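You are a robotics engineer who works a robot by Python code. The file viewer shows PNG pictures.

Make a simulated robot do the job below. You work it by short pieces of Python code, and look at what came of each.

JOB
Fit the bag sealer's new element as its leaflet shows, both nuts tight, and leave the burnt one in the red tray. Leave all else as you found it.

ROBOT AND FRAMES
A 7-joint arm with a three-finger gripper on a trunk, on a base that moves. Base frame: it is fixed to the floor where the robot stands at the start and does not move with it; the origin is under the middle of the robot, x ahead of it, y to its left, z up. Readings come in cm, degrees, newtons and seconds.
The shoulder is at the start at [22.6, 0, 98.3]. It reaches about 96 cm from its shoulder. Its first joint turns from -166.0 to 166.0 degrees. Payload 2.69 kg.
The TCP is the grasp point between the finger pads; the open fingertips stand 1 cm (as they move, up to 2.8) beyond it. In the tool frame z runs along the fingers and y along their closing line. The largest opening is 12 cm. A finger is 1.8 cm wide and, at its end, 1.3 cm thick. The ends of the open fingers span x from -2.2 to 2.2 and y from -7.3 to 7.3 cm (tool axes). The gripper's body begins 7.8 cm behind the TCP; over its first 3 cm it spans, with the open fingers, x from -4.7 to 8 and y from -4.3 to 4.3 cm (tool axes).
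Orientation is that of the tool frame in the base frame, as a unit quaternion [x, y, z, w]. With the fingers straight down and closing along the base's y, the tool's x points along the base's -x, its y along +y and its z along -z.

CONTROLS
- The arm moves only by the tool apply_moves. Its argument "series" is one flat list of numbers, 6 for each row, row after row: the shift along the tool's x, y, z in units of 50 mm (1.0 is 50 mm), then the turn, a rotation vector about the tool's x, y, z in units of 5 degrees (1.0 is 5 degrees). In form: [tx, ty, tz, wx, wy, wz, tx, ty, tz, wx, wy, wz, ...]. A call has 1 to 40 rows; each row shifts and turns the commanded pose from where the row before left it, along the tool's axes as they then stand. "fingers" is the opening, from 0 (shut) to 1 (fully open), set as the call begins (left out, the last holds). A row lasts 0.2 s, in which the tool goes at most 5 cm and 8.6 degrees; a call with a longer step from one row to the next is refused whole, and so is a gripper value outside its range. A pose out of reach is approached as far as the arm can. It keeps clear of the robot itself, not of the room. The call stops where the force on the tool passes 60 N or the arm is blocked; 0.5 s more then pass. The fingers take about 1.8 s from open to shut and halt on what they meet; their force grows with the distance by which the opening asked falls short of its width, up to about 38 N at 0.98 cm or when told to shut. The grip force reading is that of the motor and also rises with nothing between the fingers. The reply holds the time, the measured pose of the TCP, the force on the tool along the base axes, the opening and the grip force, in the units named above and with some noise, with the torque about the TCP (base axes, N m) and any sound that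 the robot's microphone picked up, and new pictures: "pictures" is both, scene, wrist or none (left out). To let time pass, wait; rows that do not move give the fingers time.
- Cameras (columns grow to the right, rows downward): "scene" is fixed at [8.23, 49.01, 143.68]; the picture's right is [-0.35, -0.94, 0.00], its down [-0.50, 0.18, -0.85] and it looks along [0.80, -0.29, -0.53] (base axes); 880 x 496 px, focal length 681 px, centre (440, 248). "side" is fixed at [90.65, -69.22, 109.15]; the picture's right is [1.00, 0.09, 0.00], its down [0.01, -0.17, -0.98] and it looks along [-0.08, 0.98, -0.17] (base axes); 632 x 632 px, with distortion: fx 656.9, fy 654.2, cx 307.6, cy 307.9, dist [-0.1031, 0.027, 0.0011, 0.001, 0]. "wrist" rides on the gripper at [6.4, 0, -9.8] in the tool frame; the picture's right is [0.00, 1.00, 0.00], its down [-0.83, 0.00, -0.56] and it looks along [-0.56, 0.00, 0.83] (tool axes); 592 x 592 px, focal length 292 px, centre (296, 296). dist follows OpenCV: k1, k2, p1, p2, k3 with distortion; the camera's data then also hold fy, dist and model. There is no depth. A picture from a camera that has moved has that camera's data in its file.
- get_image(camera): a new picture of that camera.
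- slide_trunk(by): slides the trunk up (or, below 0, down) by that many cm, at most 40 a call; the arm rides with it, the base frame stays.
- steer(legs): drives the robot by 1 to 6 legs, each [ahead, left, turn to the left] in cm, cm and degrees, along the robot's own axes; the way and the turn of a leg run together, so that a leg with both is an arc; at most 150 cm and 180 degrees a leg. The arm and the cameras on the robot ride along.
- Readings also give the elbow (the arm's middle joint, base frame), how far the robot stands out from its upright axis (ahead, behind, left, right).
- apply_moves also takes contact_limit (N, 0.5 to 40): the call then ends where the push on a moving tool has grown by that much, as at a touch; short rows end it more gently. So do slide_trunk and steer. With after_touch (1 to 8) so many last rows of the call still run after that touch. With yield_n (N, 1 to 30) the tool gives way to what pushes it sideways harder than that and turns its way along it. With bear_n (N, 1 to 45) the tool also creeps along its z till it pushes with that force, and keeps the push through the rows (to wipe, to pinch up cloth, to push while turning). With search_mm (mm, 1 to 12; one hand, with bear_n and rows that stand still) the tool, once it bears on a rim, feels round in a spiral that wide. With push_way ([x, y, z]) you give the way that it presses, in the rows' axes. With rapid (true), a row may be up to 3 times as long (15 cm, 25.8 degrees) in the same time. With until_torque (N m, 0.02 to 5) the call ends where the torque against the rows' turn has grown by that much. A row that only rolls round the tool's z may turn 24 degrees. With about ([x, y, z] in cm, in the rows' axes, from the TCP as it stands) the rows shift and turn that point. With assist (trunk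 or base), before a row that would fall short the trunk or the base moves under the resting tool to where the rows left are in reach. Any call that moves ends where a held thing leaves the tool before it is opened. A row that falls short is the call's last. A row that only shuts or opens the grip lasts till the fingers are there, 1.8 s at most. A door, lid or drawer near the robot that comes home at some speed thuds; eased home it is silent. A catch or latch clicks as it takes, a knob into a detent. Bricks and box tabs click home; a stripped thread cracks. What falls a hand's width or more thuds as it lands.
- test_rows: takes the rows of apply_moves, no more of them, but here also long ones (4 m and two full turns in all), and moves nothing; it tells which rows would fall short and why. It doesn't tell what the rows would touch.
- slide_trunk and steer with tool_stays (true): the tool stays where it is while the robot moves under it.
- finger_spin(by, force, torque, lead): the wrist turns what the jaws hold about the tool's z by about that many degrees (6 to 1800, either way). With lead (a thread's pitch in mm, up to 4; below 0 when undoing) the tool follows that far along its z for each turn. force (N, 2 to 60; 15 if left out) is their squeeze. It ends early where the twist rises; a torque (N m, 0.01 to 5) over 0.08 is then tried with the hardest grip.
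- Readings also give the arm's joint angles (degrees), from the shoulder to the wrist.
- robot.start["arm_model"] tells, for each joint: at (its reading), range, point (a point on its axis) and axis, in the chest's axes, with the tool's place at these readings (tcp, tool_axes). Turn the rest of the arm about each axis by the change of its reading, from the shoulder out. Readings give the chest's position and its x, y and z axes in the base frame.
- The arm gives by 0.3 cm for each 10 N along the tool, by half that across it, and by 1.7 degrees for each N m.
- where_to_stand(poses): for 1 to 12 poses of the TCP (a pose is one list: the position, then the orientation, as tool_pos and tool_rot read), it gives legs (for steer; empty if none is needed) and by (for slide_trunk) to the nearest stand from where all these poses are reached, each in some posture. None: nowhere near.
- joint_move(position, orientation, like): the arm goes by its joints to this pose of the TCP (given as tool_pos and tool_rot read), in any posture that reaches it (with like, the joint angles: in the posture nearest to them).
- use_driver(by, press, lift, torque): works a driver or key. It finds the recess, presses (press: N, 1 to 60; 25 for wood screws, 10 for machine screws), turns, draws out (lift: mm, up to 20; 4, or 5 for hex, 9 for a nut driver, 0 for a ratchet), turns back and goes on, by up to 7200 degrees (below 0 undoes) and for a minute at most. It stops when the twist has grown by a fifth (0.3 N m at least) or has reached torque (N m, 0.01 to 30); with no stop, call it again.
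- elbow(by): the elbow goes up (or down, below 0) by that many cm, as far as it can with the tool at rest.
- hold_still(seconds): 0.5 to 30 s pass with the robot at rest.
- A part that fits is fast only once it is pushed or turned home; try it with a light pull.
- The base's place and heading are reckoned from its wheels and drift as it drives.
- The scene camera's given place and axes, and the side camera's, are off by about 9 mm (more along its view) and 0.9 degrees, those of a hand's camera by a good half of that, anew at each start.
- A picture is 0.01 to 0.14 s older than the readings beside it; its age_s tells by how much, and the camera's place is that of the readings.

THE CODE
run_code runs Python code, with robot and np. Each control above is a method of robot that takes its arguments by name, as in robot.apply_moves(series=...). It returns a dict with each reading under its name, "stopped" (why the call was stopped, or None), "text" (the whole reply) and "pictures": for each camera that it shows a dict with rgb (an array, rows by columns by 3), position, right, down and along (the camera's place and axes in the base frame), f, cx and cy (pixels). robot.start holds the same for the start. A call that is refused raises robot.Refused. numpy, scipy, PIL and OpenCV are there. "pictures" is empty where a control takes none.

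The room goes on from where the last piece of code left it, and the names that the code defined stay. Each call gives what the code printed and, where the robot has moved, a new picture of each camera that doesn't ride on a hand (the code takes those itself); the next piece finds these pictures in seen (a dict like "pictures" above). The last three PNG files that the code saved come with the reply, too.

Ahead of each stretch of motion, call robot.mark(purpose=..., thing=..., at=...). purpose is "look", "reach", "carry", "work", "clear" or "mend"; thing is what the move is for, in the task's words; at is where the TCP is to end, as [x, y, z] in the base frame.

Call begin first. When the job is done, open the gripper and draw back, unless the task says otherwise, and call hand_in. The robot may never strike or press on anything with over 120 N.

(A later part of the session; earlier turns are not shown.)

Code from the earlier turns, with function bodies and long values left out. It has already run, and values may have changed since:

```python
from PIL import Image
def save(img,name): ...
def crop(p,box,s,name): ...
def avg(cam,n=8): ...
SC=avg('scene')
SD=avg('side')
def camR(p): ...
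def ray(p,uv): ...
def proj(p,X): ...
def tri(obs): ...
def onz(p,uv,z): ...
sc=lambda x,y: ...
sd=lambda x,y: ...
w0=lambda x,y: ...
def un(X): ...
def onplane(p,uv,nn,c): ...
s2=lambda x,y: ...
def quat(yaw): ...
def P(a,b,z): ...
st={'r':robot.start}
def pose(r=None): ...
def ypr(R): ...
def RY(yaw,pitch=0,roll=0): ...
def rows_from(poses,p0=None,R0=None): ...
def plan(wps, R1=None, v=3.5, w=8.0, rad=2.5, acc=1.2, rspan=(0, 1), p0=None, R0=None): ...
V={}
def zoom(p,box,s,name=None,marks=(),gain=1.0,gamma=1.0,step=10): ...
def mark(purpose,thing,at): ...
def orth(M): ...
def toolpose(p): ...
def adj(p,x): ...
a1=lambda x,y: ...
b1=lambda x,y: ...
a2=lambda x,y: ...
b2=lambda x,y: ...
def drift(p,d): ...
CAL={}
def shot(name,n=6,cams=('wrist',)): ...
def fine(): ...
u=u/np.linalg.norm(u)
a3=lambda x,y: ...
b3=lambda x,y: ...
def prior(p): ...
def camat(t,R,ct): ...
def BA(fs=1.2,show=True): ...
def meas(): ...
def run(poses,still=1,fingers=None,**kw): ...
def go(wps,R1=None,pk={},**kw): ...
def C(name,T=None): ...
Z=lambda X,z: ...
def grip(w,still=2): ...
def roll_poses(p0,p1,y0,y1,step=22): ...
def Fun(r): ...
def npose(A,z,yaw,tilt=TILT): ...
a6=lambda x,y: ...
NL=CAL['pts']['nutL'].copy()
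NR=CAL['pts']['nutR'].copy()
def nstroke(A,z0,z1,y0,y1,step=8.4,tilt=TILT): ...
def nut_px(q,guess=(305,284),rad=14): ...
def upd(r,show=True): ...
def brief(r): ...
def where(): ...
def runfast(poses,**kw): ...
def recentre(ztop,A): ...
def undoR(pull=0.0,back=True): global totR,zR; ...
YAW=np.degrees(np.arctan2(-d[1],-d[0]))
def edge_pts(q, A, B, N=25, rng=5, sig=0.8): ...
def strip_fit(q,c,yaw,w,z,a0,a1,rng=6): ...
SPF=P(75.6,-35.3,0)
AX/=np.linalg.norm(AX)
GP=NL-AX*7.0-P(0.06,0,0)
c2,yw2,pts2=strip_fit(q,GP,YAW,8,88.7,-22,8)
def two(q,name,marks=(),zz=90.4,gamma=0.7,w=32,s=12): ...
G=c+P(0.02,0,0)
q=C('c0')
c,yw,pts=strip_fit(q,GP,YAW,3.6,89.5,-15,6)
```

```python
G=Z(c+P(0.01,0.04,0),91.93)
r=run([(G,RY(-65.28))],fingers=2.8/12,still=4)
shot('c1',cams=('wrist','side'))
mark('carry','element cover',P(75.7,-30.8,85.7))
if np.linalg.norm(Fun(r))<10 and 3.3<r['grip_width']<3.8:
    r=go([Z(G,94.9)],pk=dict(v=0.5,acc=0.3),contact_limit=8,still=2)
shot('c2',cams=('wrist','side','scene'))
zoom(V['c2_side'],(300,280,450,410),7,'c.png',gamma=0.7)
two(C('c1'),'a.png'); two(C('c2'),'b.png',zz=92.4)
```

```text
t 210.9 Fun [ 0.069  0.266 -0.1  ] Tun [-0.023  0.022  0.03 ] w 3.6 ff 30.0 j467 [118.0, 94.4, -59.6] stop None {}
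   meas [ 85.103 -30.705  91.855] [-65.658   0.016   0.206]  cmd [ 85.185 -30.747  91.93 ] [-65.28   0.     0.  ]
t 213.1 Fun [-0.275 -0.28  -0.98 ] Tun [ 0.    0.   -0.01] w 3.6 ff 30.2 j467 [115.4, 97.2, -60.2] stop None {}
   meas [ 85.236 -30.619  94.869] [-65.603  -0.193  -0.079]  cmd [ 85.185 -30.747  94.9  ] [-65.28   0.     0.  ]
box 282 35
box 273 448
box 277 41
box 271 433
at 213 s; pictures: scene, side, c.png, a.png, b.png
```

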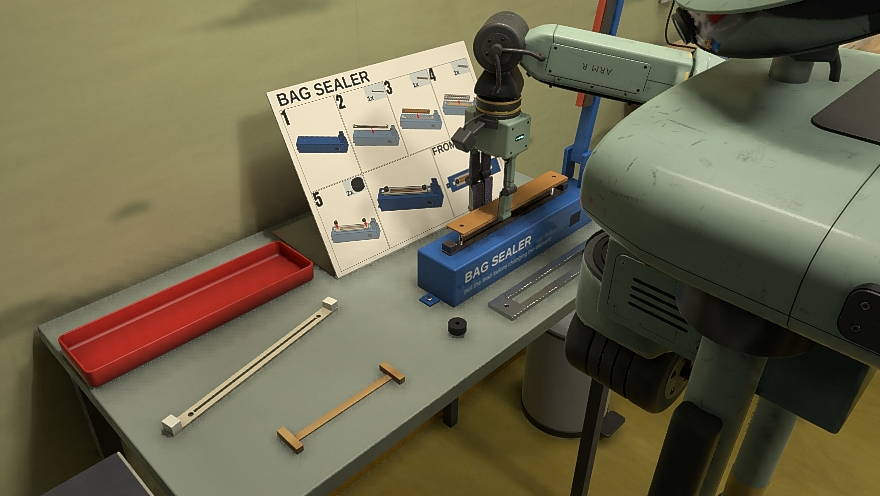

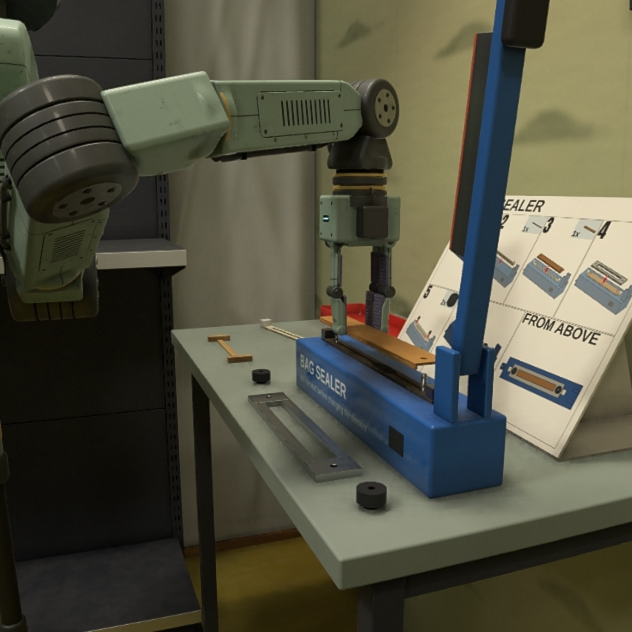

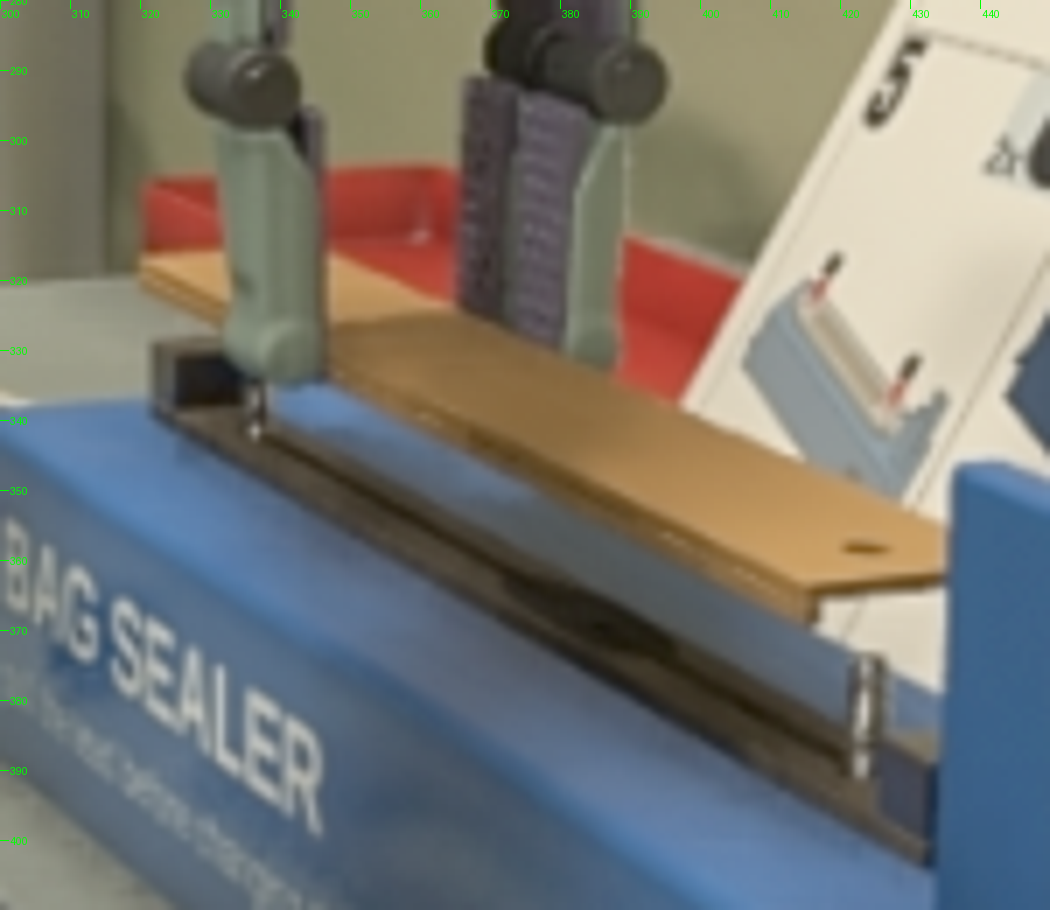

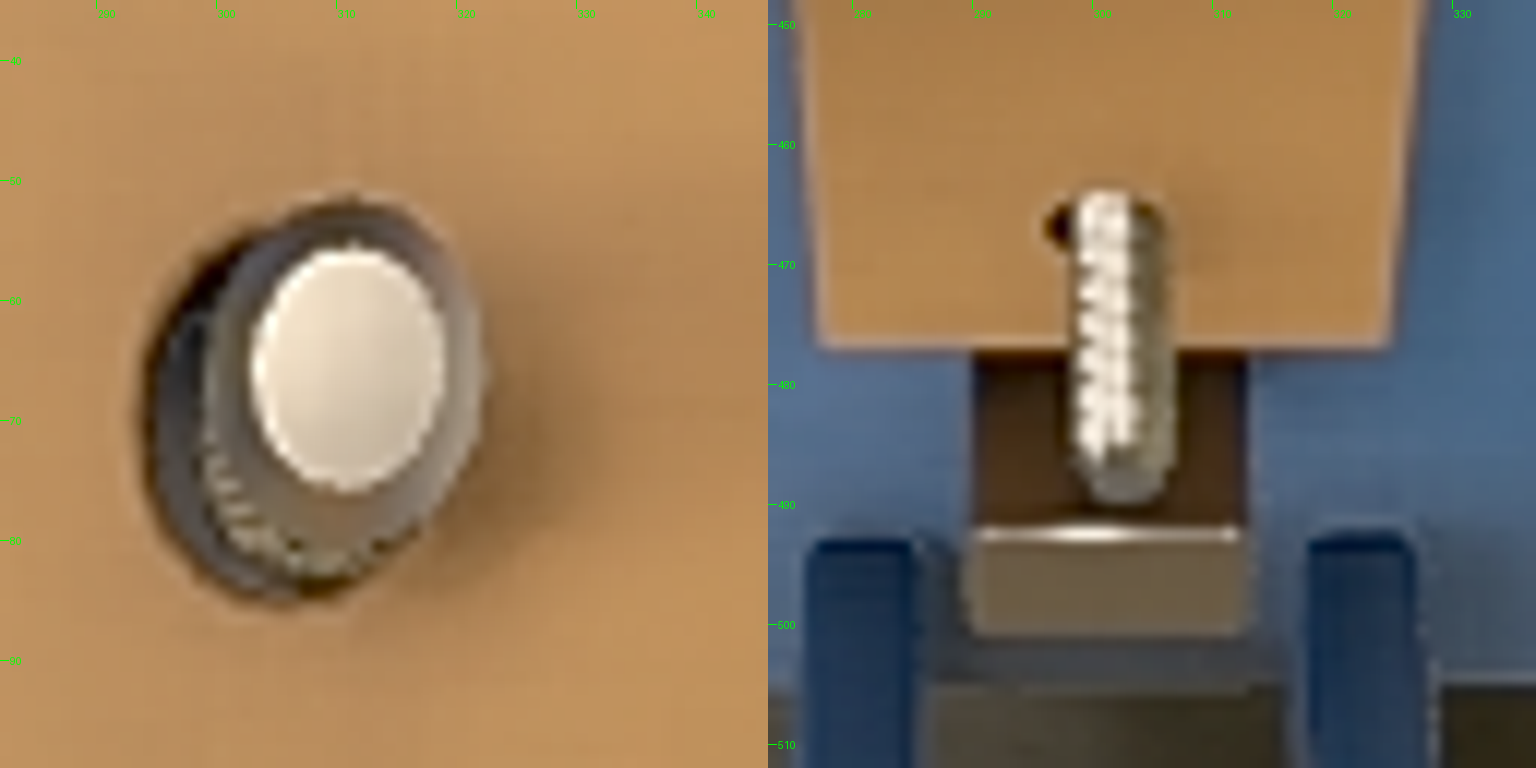

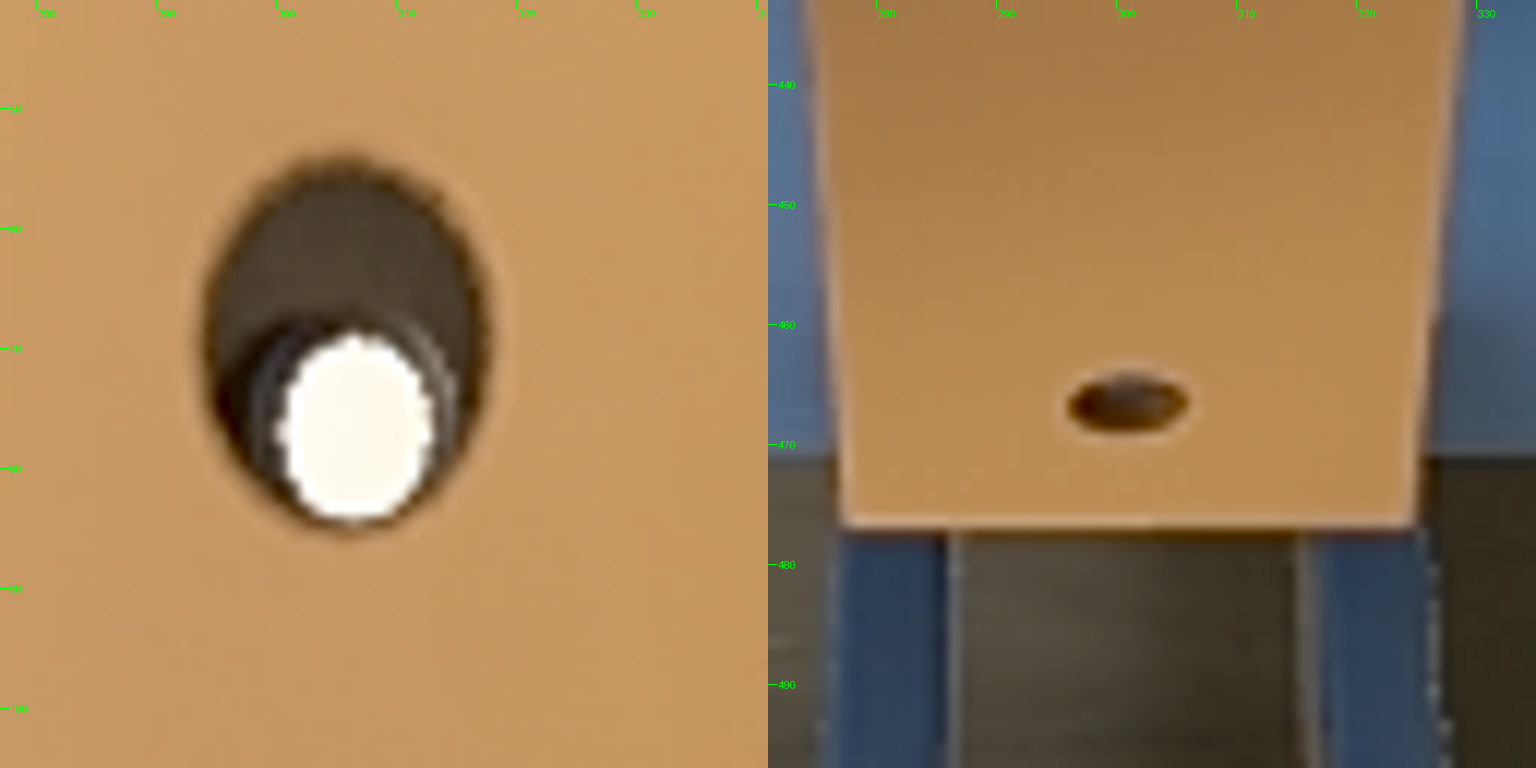

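```python
SPC=P(75.72,-30.7,0)
st['c']=meas()
go([Z(SPC,95.2),Z(SPC,86.4)],RY(-65.54),still=0,pk=dict(rad=3))
r=go([Z(SPC,85.2)],pk=dict(v=0.15),still=0,contact_limit=3)
shot('c3',cams=('wrist','side'))
zoom(V['c3_side'],(230,330,410,510),6,'c.png',gamma=0.7)
zoom(V['c3'],(0,0,592,592),1.5,'a.png',gamma=0.7,step=50)
```

```text
t 215.1 Fun [-0.067 -0.852 -0.8  ] Tun [ 0.075  0.042 -0.03 ] w 3.6 ff 30.3 j467 [135.8, 92.7, -58.6] stop None {}
   meas [ 75.662 -30.758  86.3  ] [-65.639   0.091  -0.098]  cmd [ 75.72 -30.7   86.4 ] [-65.54   0.     0.  ]
t 217.2 Fun [ 0.025  0.761 -0.4  ] Tun [-0.004 -0.031  0.   ] w 3.6 ff 30.1 j467 [136.1, 92.2, -58.5] stop stopped in row 8: the force on the tool changed by as much as was asked; the commanded pose now lies on the row's line, as far along as the tool got {}
   meas [ 75.671 -30.865  85.606] [-65.584   0.084  -0.019]  cmd [ 75.671 -30.865  85.606] [-65.584   0.084  -0.019]
at 217 s; pictures: scene, side, c.png, a.png
```

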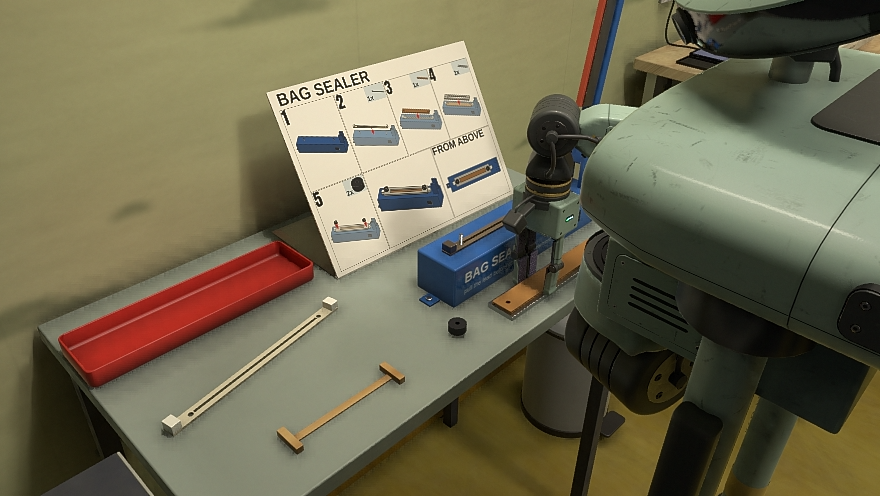

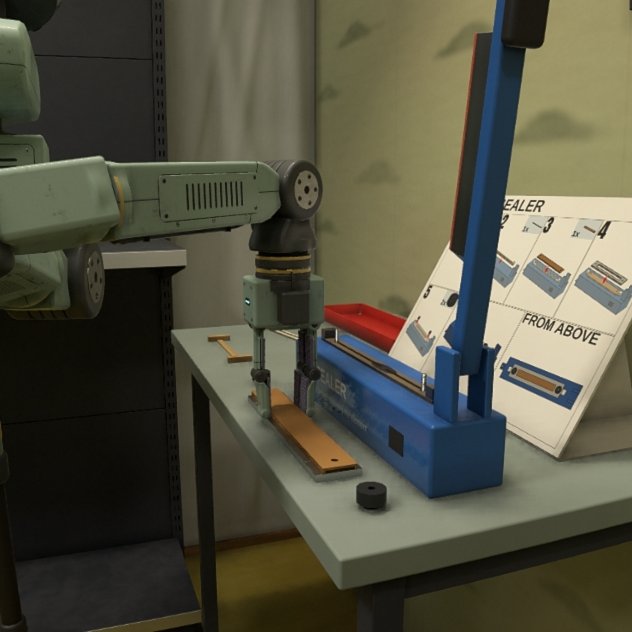

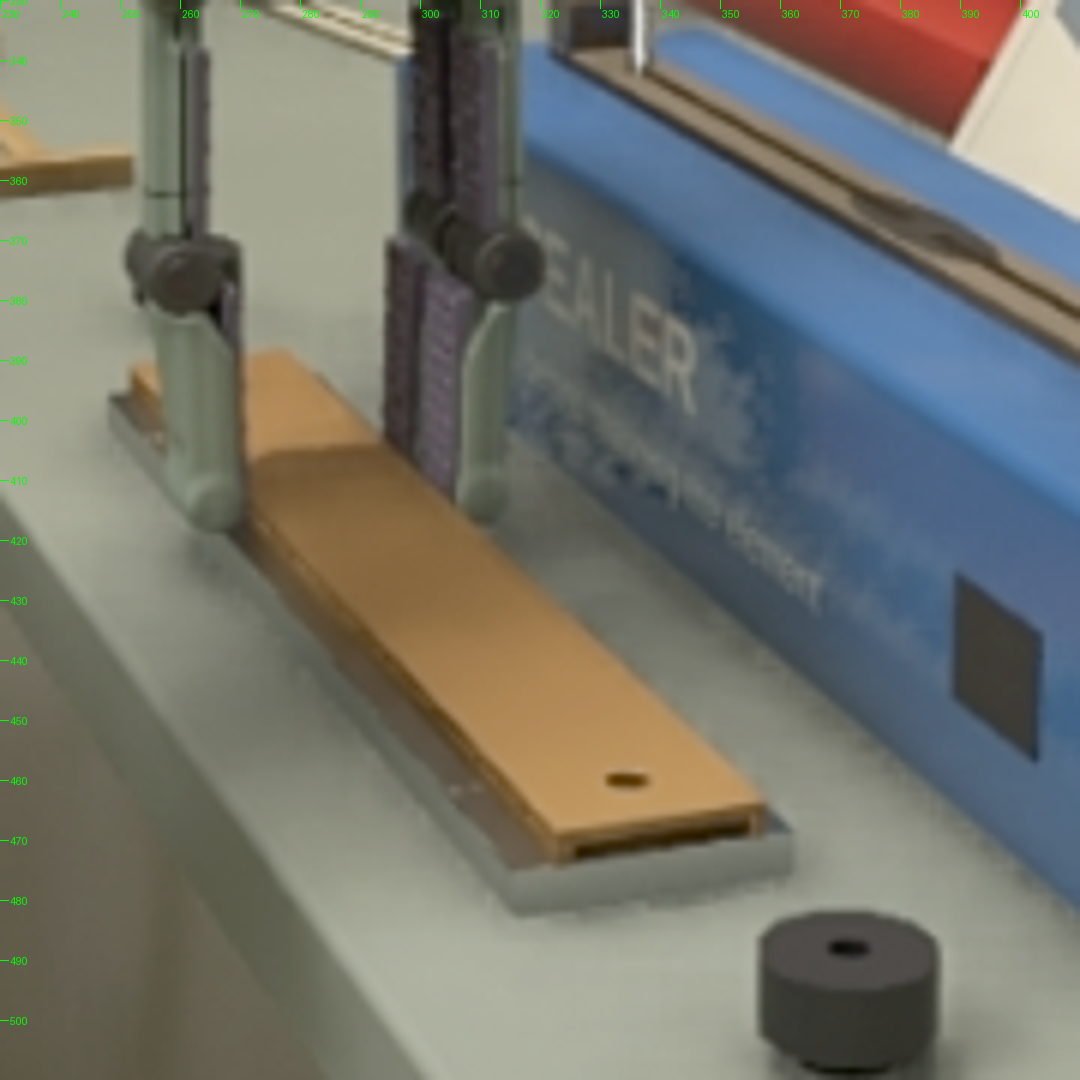

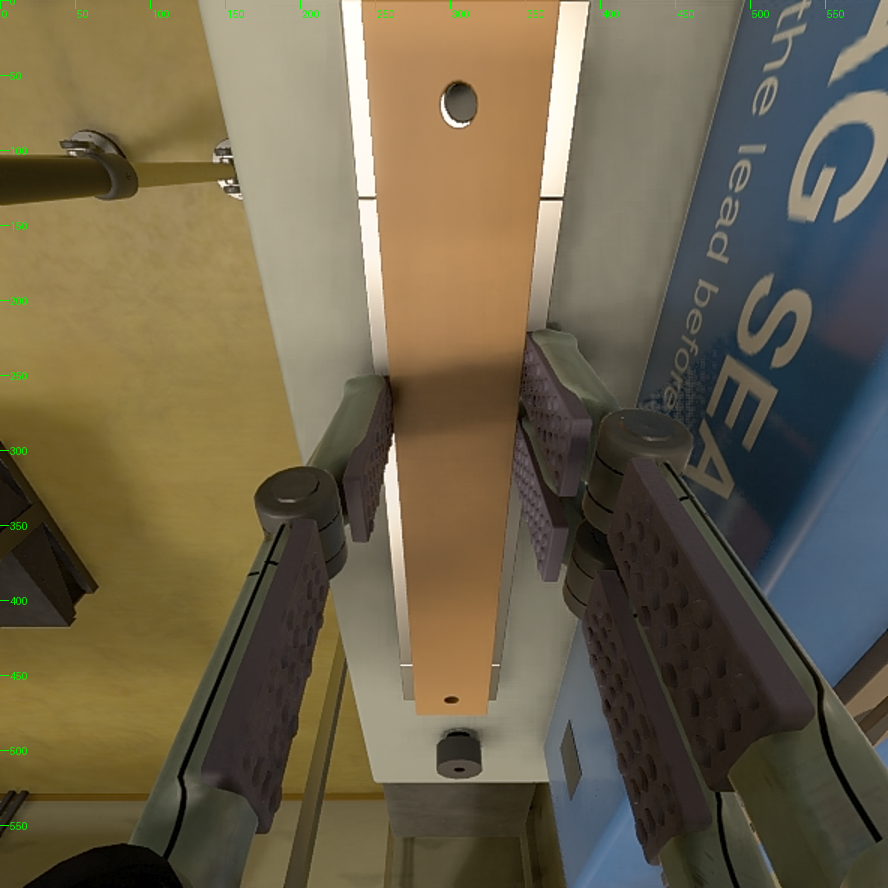

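```python
COV=meas()
mark('clear','element cover',Z(SPC,90))
grip(4.4,still=1)
mark('reach','burnt element',Z(GP,91.85))
st['c']=meas()
pl=plan([Z(st['c'][0],95.5),Z(GP,96.5),Z(GP,93.9)],RY(YAW),p0=st['c'][0],R0=st['c'][1],rad=3)
r=run(pl)
shot('v9',cams=('wrist','side','scene')); q=C('v9')
c,yw,pts=strip_fit(q,GP,YAW,1.8,89.3,-15,6); print(un(c),yw)
c2,yw2,pts2=strip_fit(q,GP,YAW,8,88.7,-22,8); print(un(c2),yw2)
zoom(q,(150,0,450,592),2,'a.png',gamma=0.7,marks=[pts,pts2],step=50)
two(q,'b.png',marks=[proj(q,np.array([Z(X,z) for X in(NL,NR) for z in(89.3,90.9)]))])
zoom(V['v9_side'],(390,360,450,415),16,'c.png',gamma=0.7)
```

```text
t 217.8 Fun [0.252 0.445 0.38 ] Tun [ 0.005 -0.013 -0.01 ] w 4.44 ff 0.1 j467 [136.1, 92.2, -58.5] stop None {}
   meas [ 75.671 -30.865  85.606] [-65.583   0.082  -0.02 ]  cmd [ 75.671 -30.865  85.606] [-65.584   0.084  -0.019]
t 220.0 Fun [ 0.073  0.628 -0.4  ] Tun [ 0.022  0.001 -0.02 ] w 4.44 ff 0.0 j467 [115.7, 96.5, -60.6] stop None {}
   meas [ 85.472 -30.684  94.12 ] [-65.035   0.08    0.039]  cmd [ 85.272 -30.788  93.9  ] [-65.25   0.     0.  ]
   edge -0.905 -0.03 mad 0.007
   edge 0.876 -0.06 mad 0.006
[ 85.258 -30.788  89.3  ] -65.20481665341124
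   edge -3.878 0.01 mad 0.008
   edge 3.988 -0.05 mad 0.007
[ 85.327 -30.788  88.7  ] -65.22935678224754
box 270 42
box 265 416
at 220 s; pictures: scene, side, a.png, b.png, c.png
```

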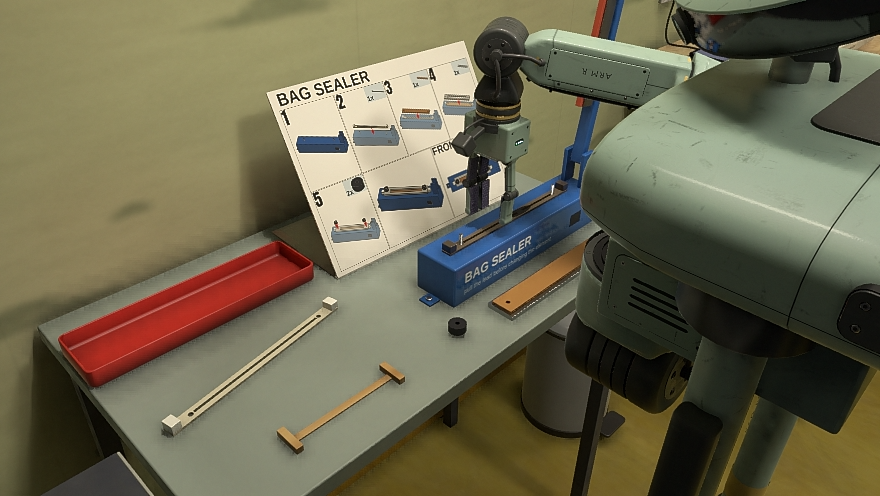

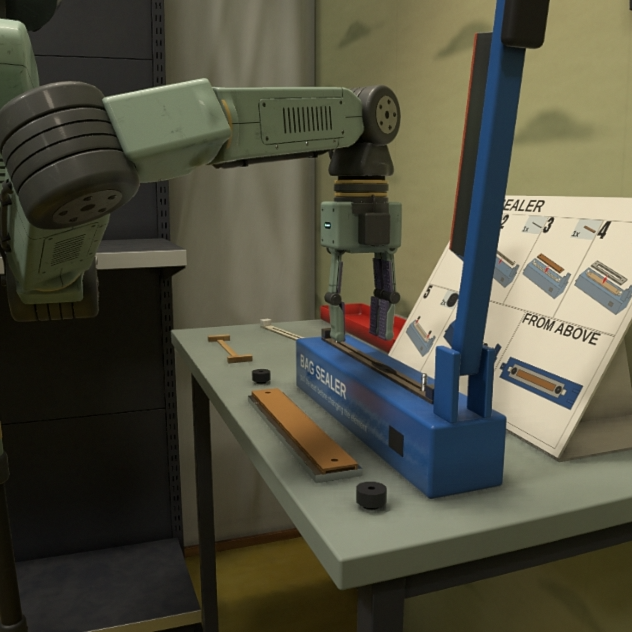

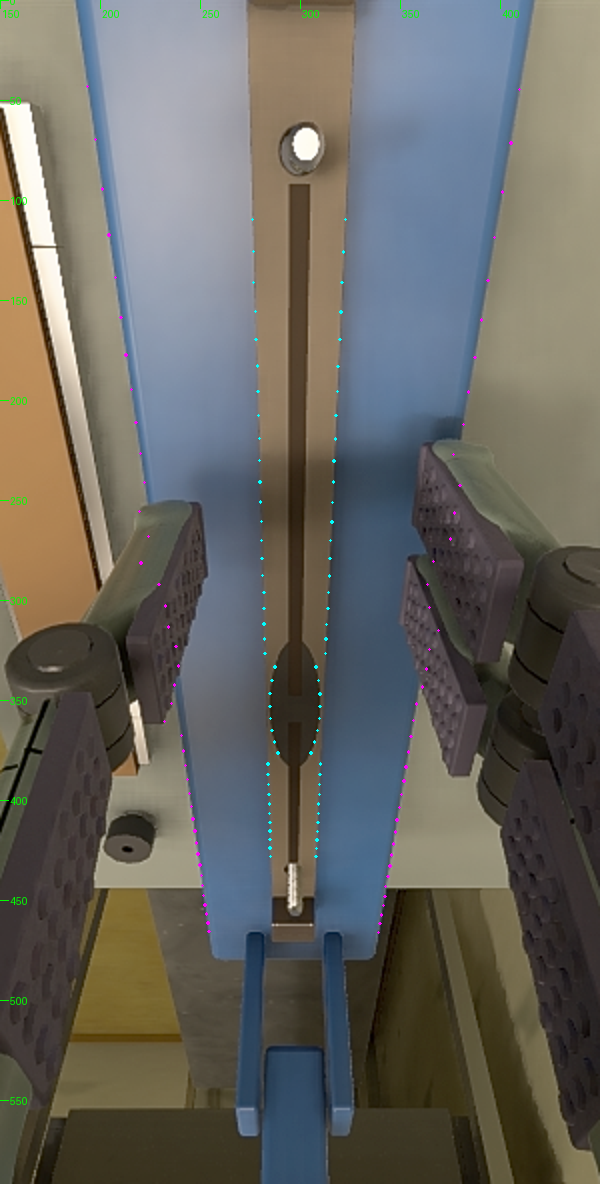

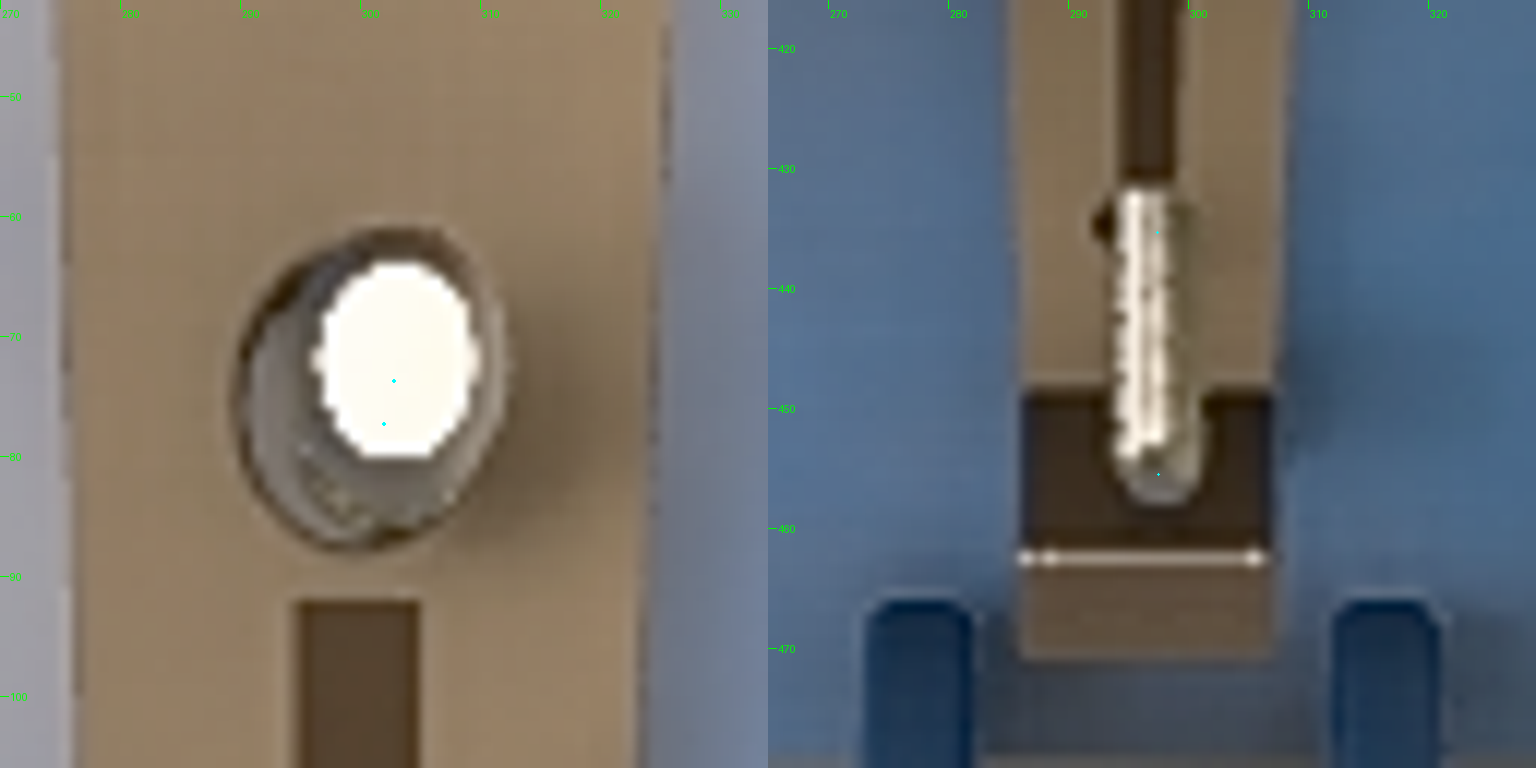

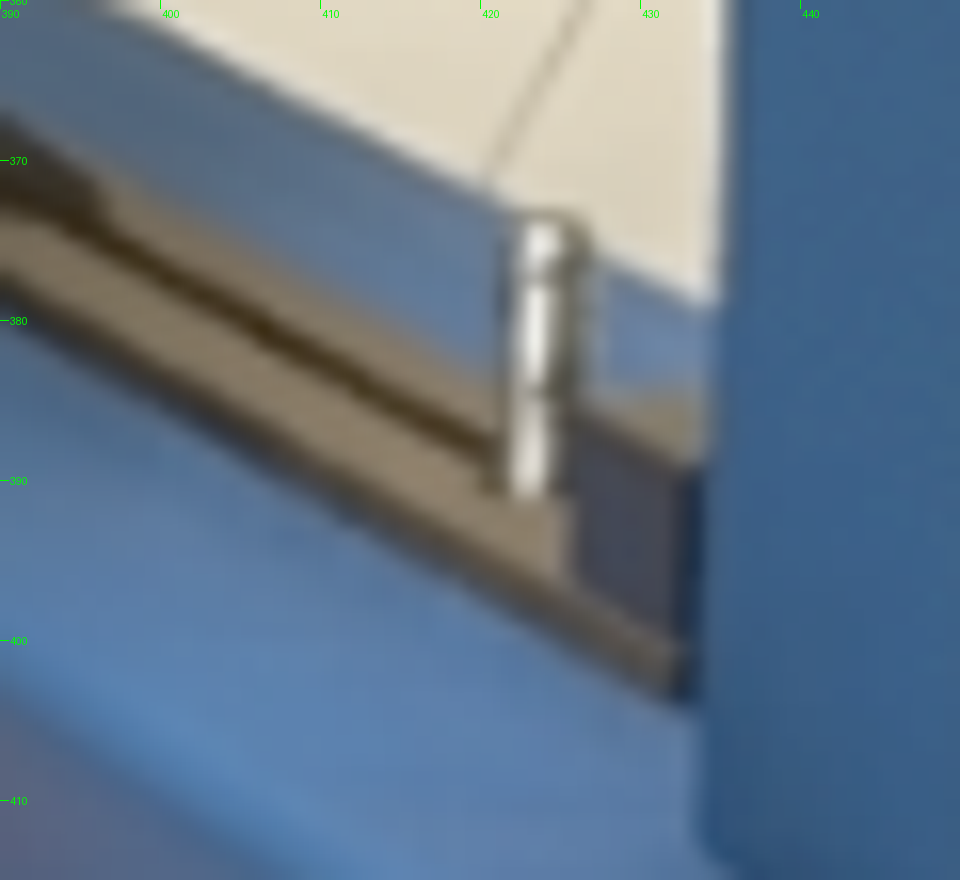

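```python
st['c']=prior(V['v9']); G=c+P(0.03,0,0)
go([Z(G,92.3)],RY(-65.22),fingers=2.7/12,still=1)
r=go([Z(G,91.4)],pk=dict(v=0.12),still=0,contact_limit=3)
shot('e0',3); q=C('e0'); c,yw,pts=strip_fit(q,GP,YAW,1.8,89.3,-15,6,rng=9); print(un(c),yw)
dn=np.clip(un(c-st['c'][0])[0],-0.25,0.25)
r=run([(st['c'][0]+P(dn,0,-0.04),st['c'][1])],fingers=1.1/12,still=4)
shot('e1',cams=('wrist','side'))
zoom(V['e1_side'],(300,280,450,410),7,'c.png',gamma=0.7)
zoom(V['e1'],(220,190,390,360),6,'a.png',gamma=0.7)
two(C('e1'),'b.png')
```

```text
t 220.7 Fun [ 0.41  -0.303 -0.3  ] Tun [0.004 0.031 0.   ] w 2.65 ff 0.1 j467 [117.6, 95.1, -60.2] stop None {}
   meas [ 85.151 -30.888  92.092] [-65.097   0.152   0.065]  cmd [ 85.288 -30.788  92.3  ] [-65.22   0.     0.  ]
t 222.4 Fun [-0.289  0.798  0.9  ] Tun [-0.01   0.027  0.02 ] w 2.65 ff 0.0 j467 [117.9, 94.8, -60.1] stop stopped in row 6: the force on the tool changed by as much as was asked; the commanded pose now lies on the row's line, as far along as the tool got {}
   meas [ 85.146 -30.817  91.891] [-65.007   0.114   0.108]  cmd [ 85.146 -30.817  91.891] [-65.007   0.114   0.108]
   edge -0.948 -0.09 mad 0.01
   edge 0.834 -0.1 mad 0.007
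[ 85.216 -30.788  89.3  ] -65.15358441635347
t 224.0 Fun [0.102 0.029 1.36 ] Tun [0.008 0.018 0.   ] w 1.8 ff 23.0 j467 [117.8, 94.8, -60.2] stop None {}
   meas [ 85.281 -30.951  91.762] [-65.056   0.106   0.032]  cmd [ 85.216 -30.817  91.851] [-65.007   0.114   0.108]
box 279 23
box 268 448
at 224 s; pictures: scene, side, c.png, a.png, b.png
```

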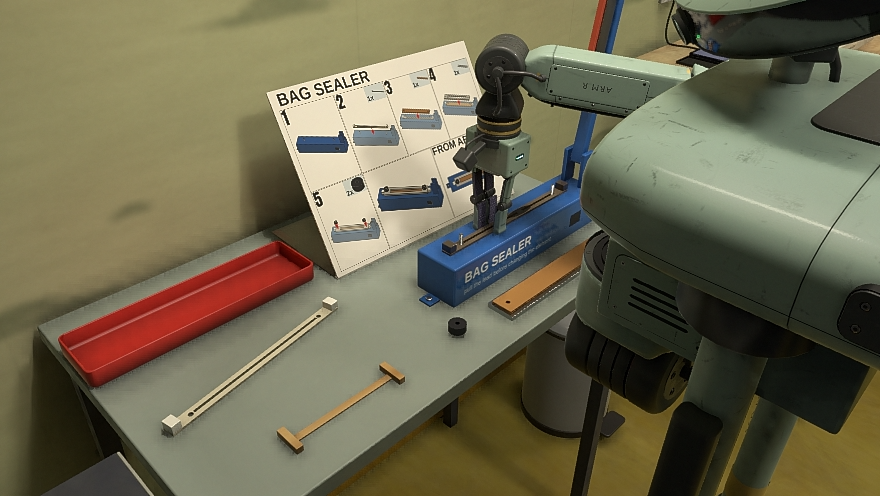

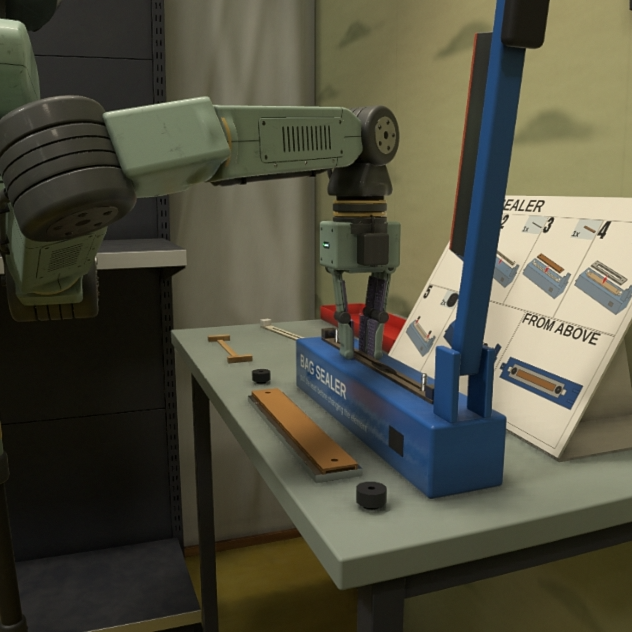

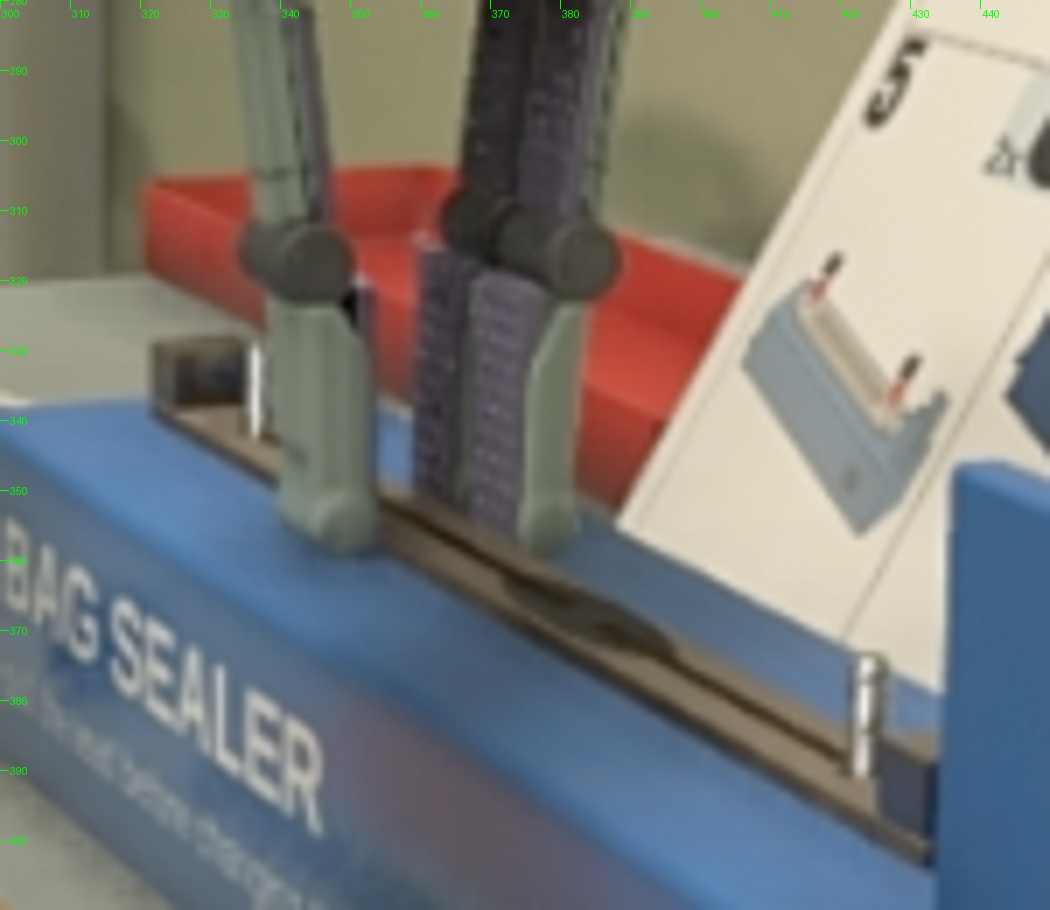

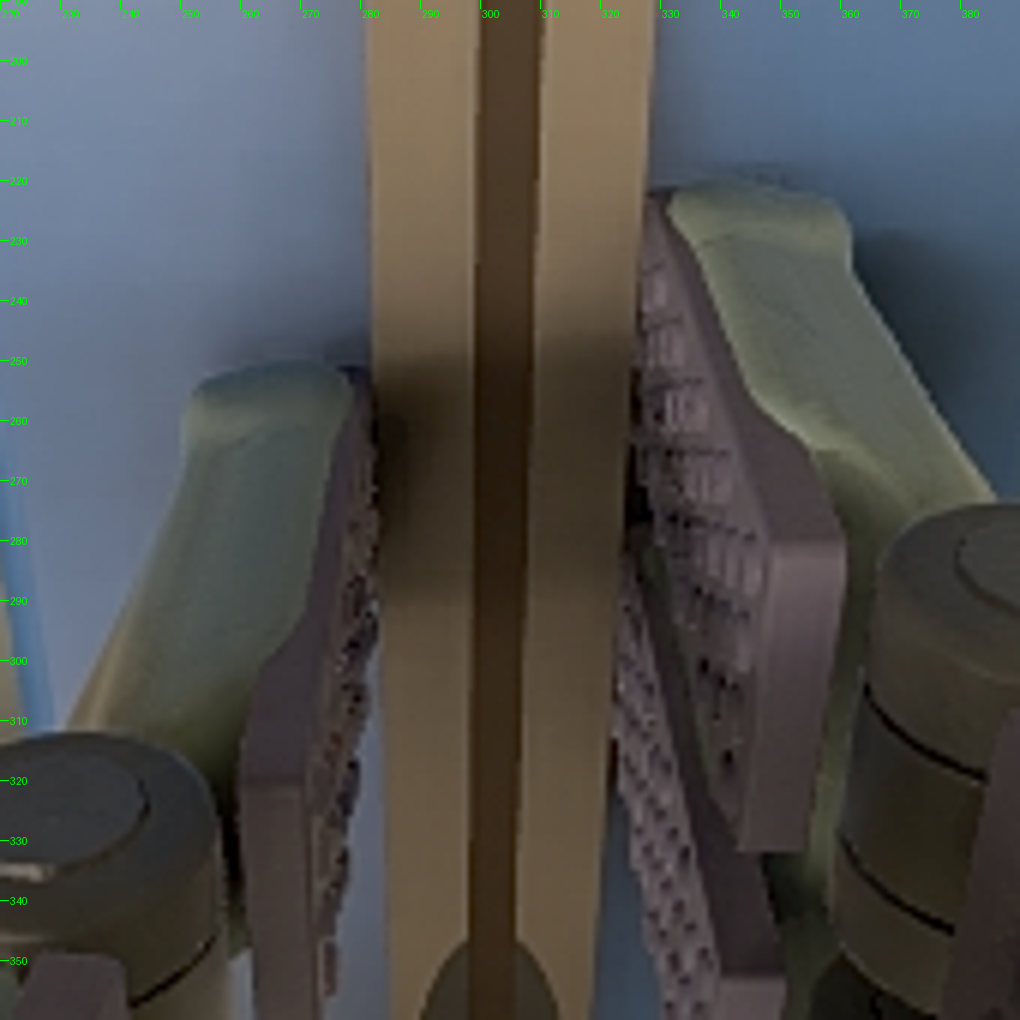

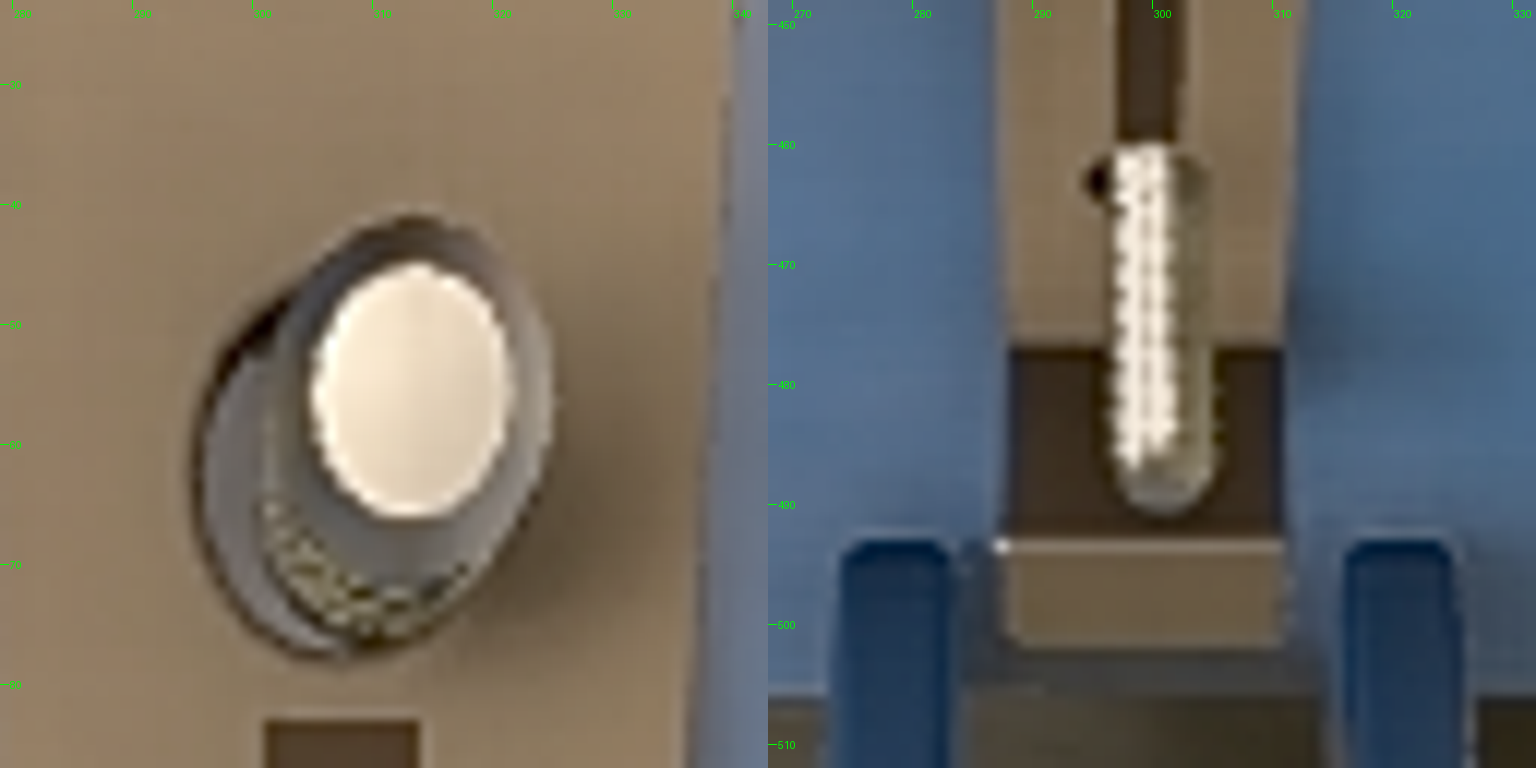

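```python
cs,cd=adj(SC,CAL['scene']),adj(SD,CAL['side'])
mark('carry','burnt element',P(108.5,13,85.1))
r=go([Z(st['c'][0],95.0)],pk=dict(v=0.5,acc=0.3),contact_limit=8,still=2)
shot('e2',cams=('wrist','side','scene'))
two(C('e2'),'b.png',zz=92.4)
zoom(SC,(40,220,350,450),4,'a.png',step=20)
zoom(V['e2_side'],(240,280,450,410),5,'c.png',gamma=0.7)
for k,uv,z in [('holeA',(140+803/4.5,280+163/4.5),82.35),('holeB',(140+229/4.5,280+603/4.5),82.35),('orA',(392,372),83),('orB',(290,438),83),('tray1',(59,338),85),('tray2',(91,374),85),('tray3',(314,263),85),('tray4',(279,240),85),('leafL',(338,278),82.1)]:
    print(k,un(onz(cs,uv,z)))
print('tray corner',[ (un(x[0]),x[1]) for x in [tri([(cs,(91,374)),(cd,(321,306))]),tri([(cs,(59,338)),(cd,(361,304))])]])
print('leaf top L',un(onplane(cs,(267,92),u,-10.3)))
```

```text
t 226.2 Fun [ 0.023 -0.21  -0.09 ] Tun [0.04  0.014 0.01 ] w 1.8 ff 22.7 j467 [115.4, 97.4, -60.8] stop None {}
   meas [ 85.157 -30.741  94.819] [-65.11    0.225  -0.004]  cmd [ 85.216 -30.817  95.   ] [-65.007   0.114   0.108]
box 281 37
box 270 434
holeA [93.718 -2.774 82.35 ]
holeB [89.38  19.737 82.35 ]
orA [77.085 -1.907 83.   ]
orB [77.302 13.85  83.   ]
tray1 [111.18   26.038  85.   ]
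tray2 [101.444  25.955  85.   ]
tray3 [101.942  -8.496  85.   ]
tray4 [111.323  -8.562  85.   ]
leafL [ 99.542 -11.051  82.1  ]
tray corner [(array([102.007,  25.842,  84.772]), [array([-0.5, -1.3]), array([-0.5,  0.7])]), (array([111.457,  25.986,  84.769]), [array([0.1, 0.2]), array([ 0.1, -0.1])])]
leaf top L [112.207 -10.3   109.283]
at 226 s; pictures: scene, side, b.png, a.png, c.png
```

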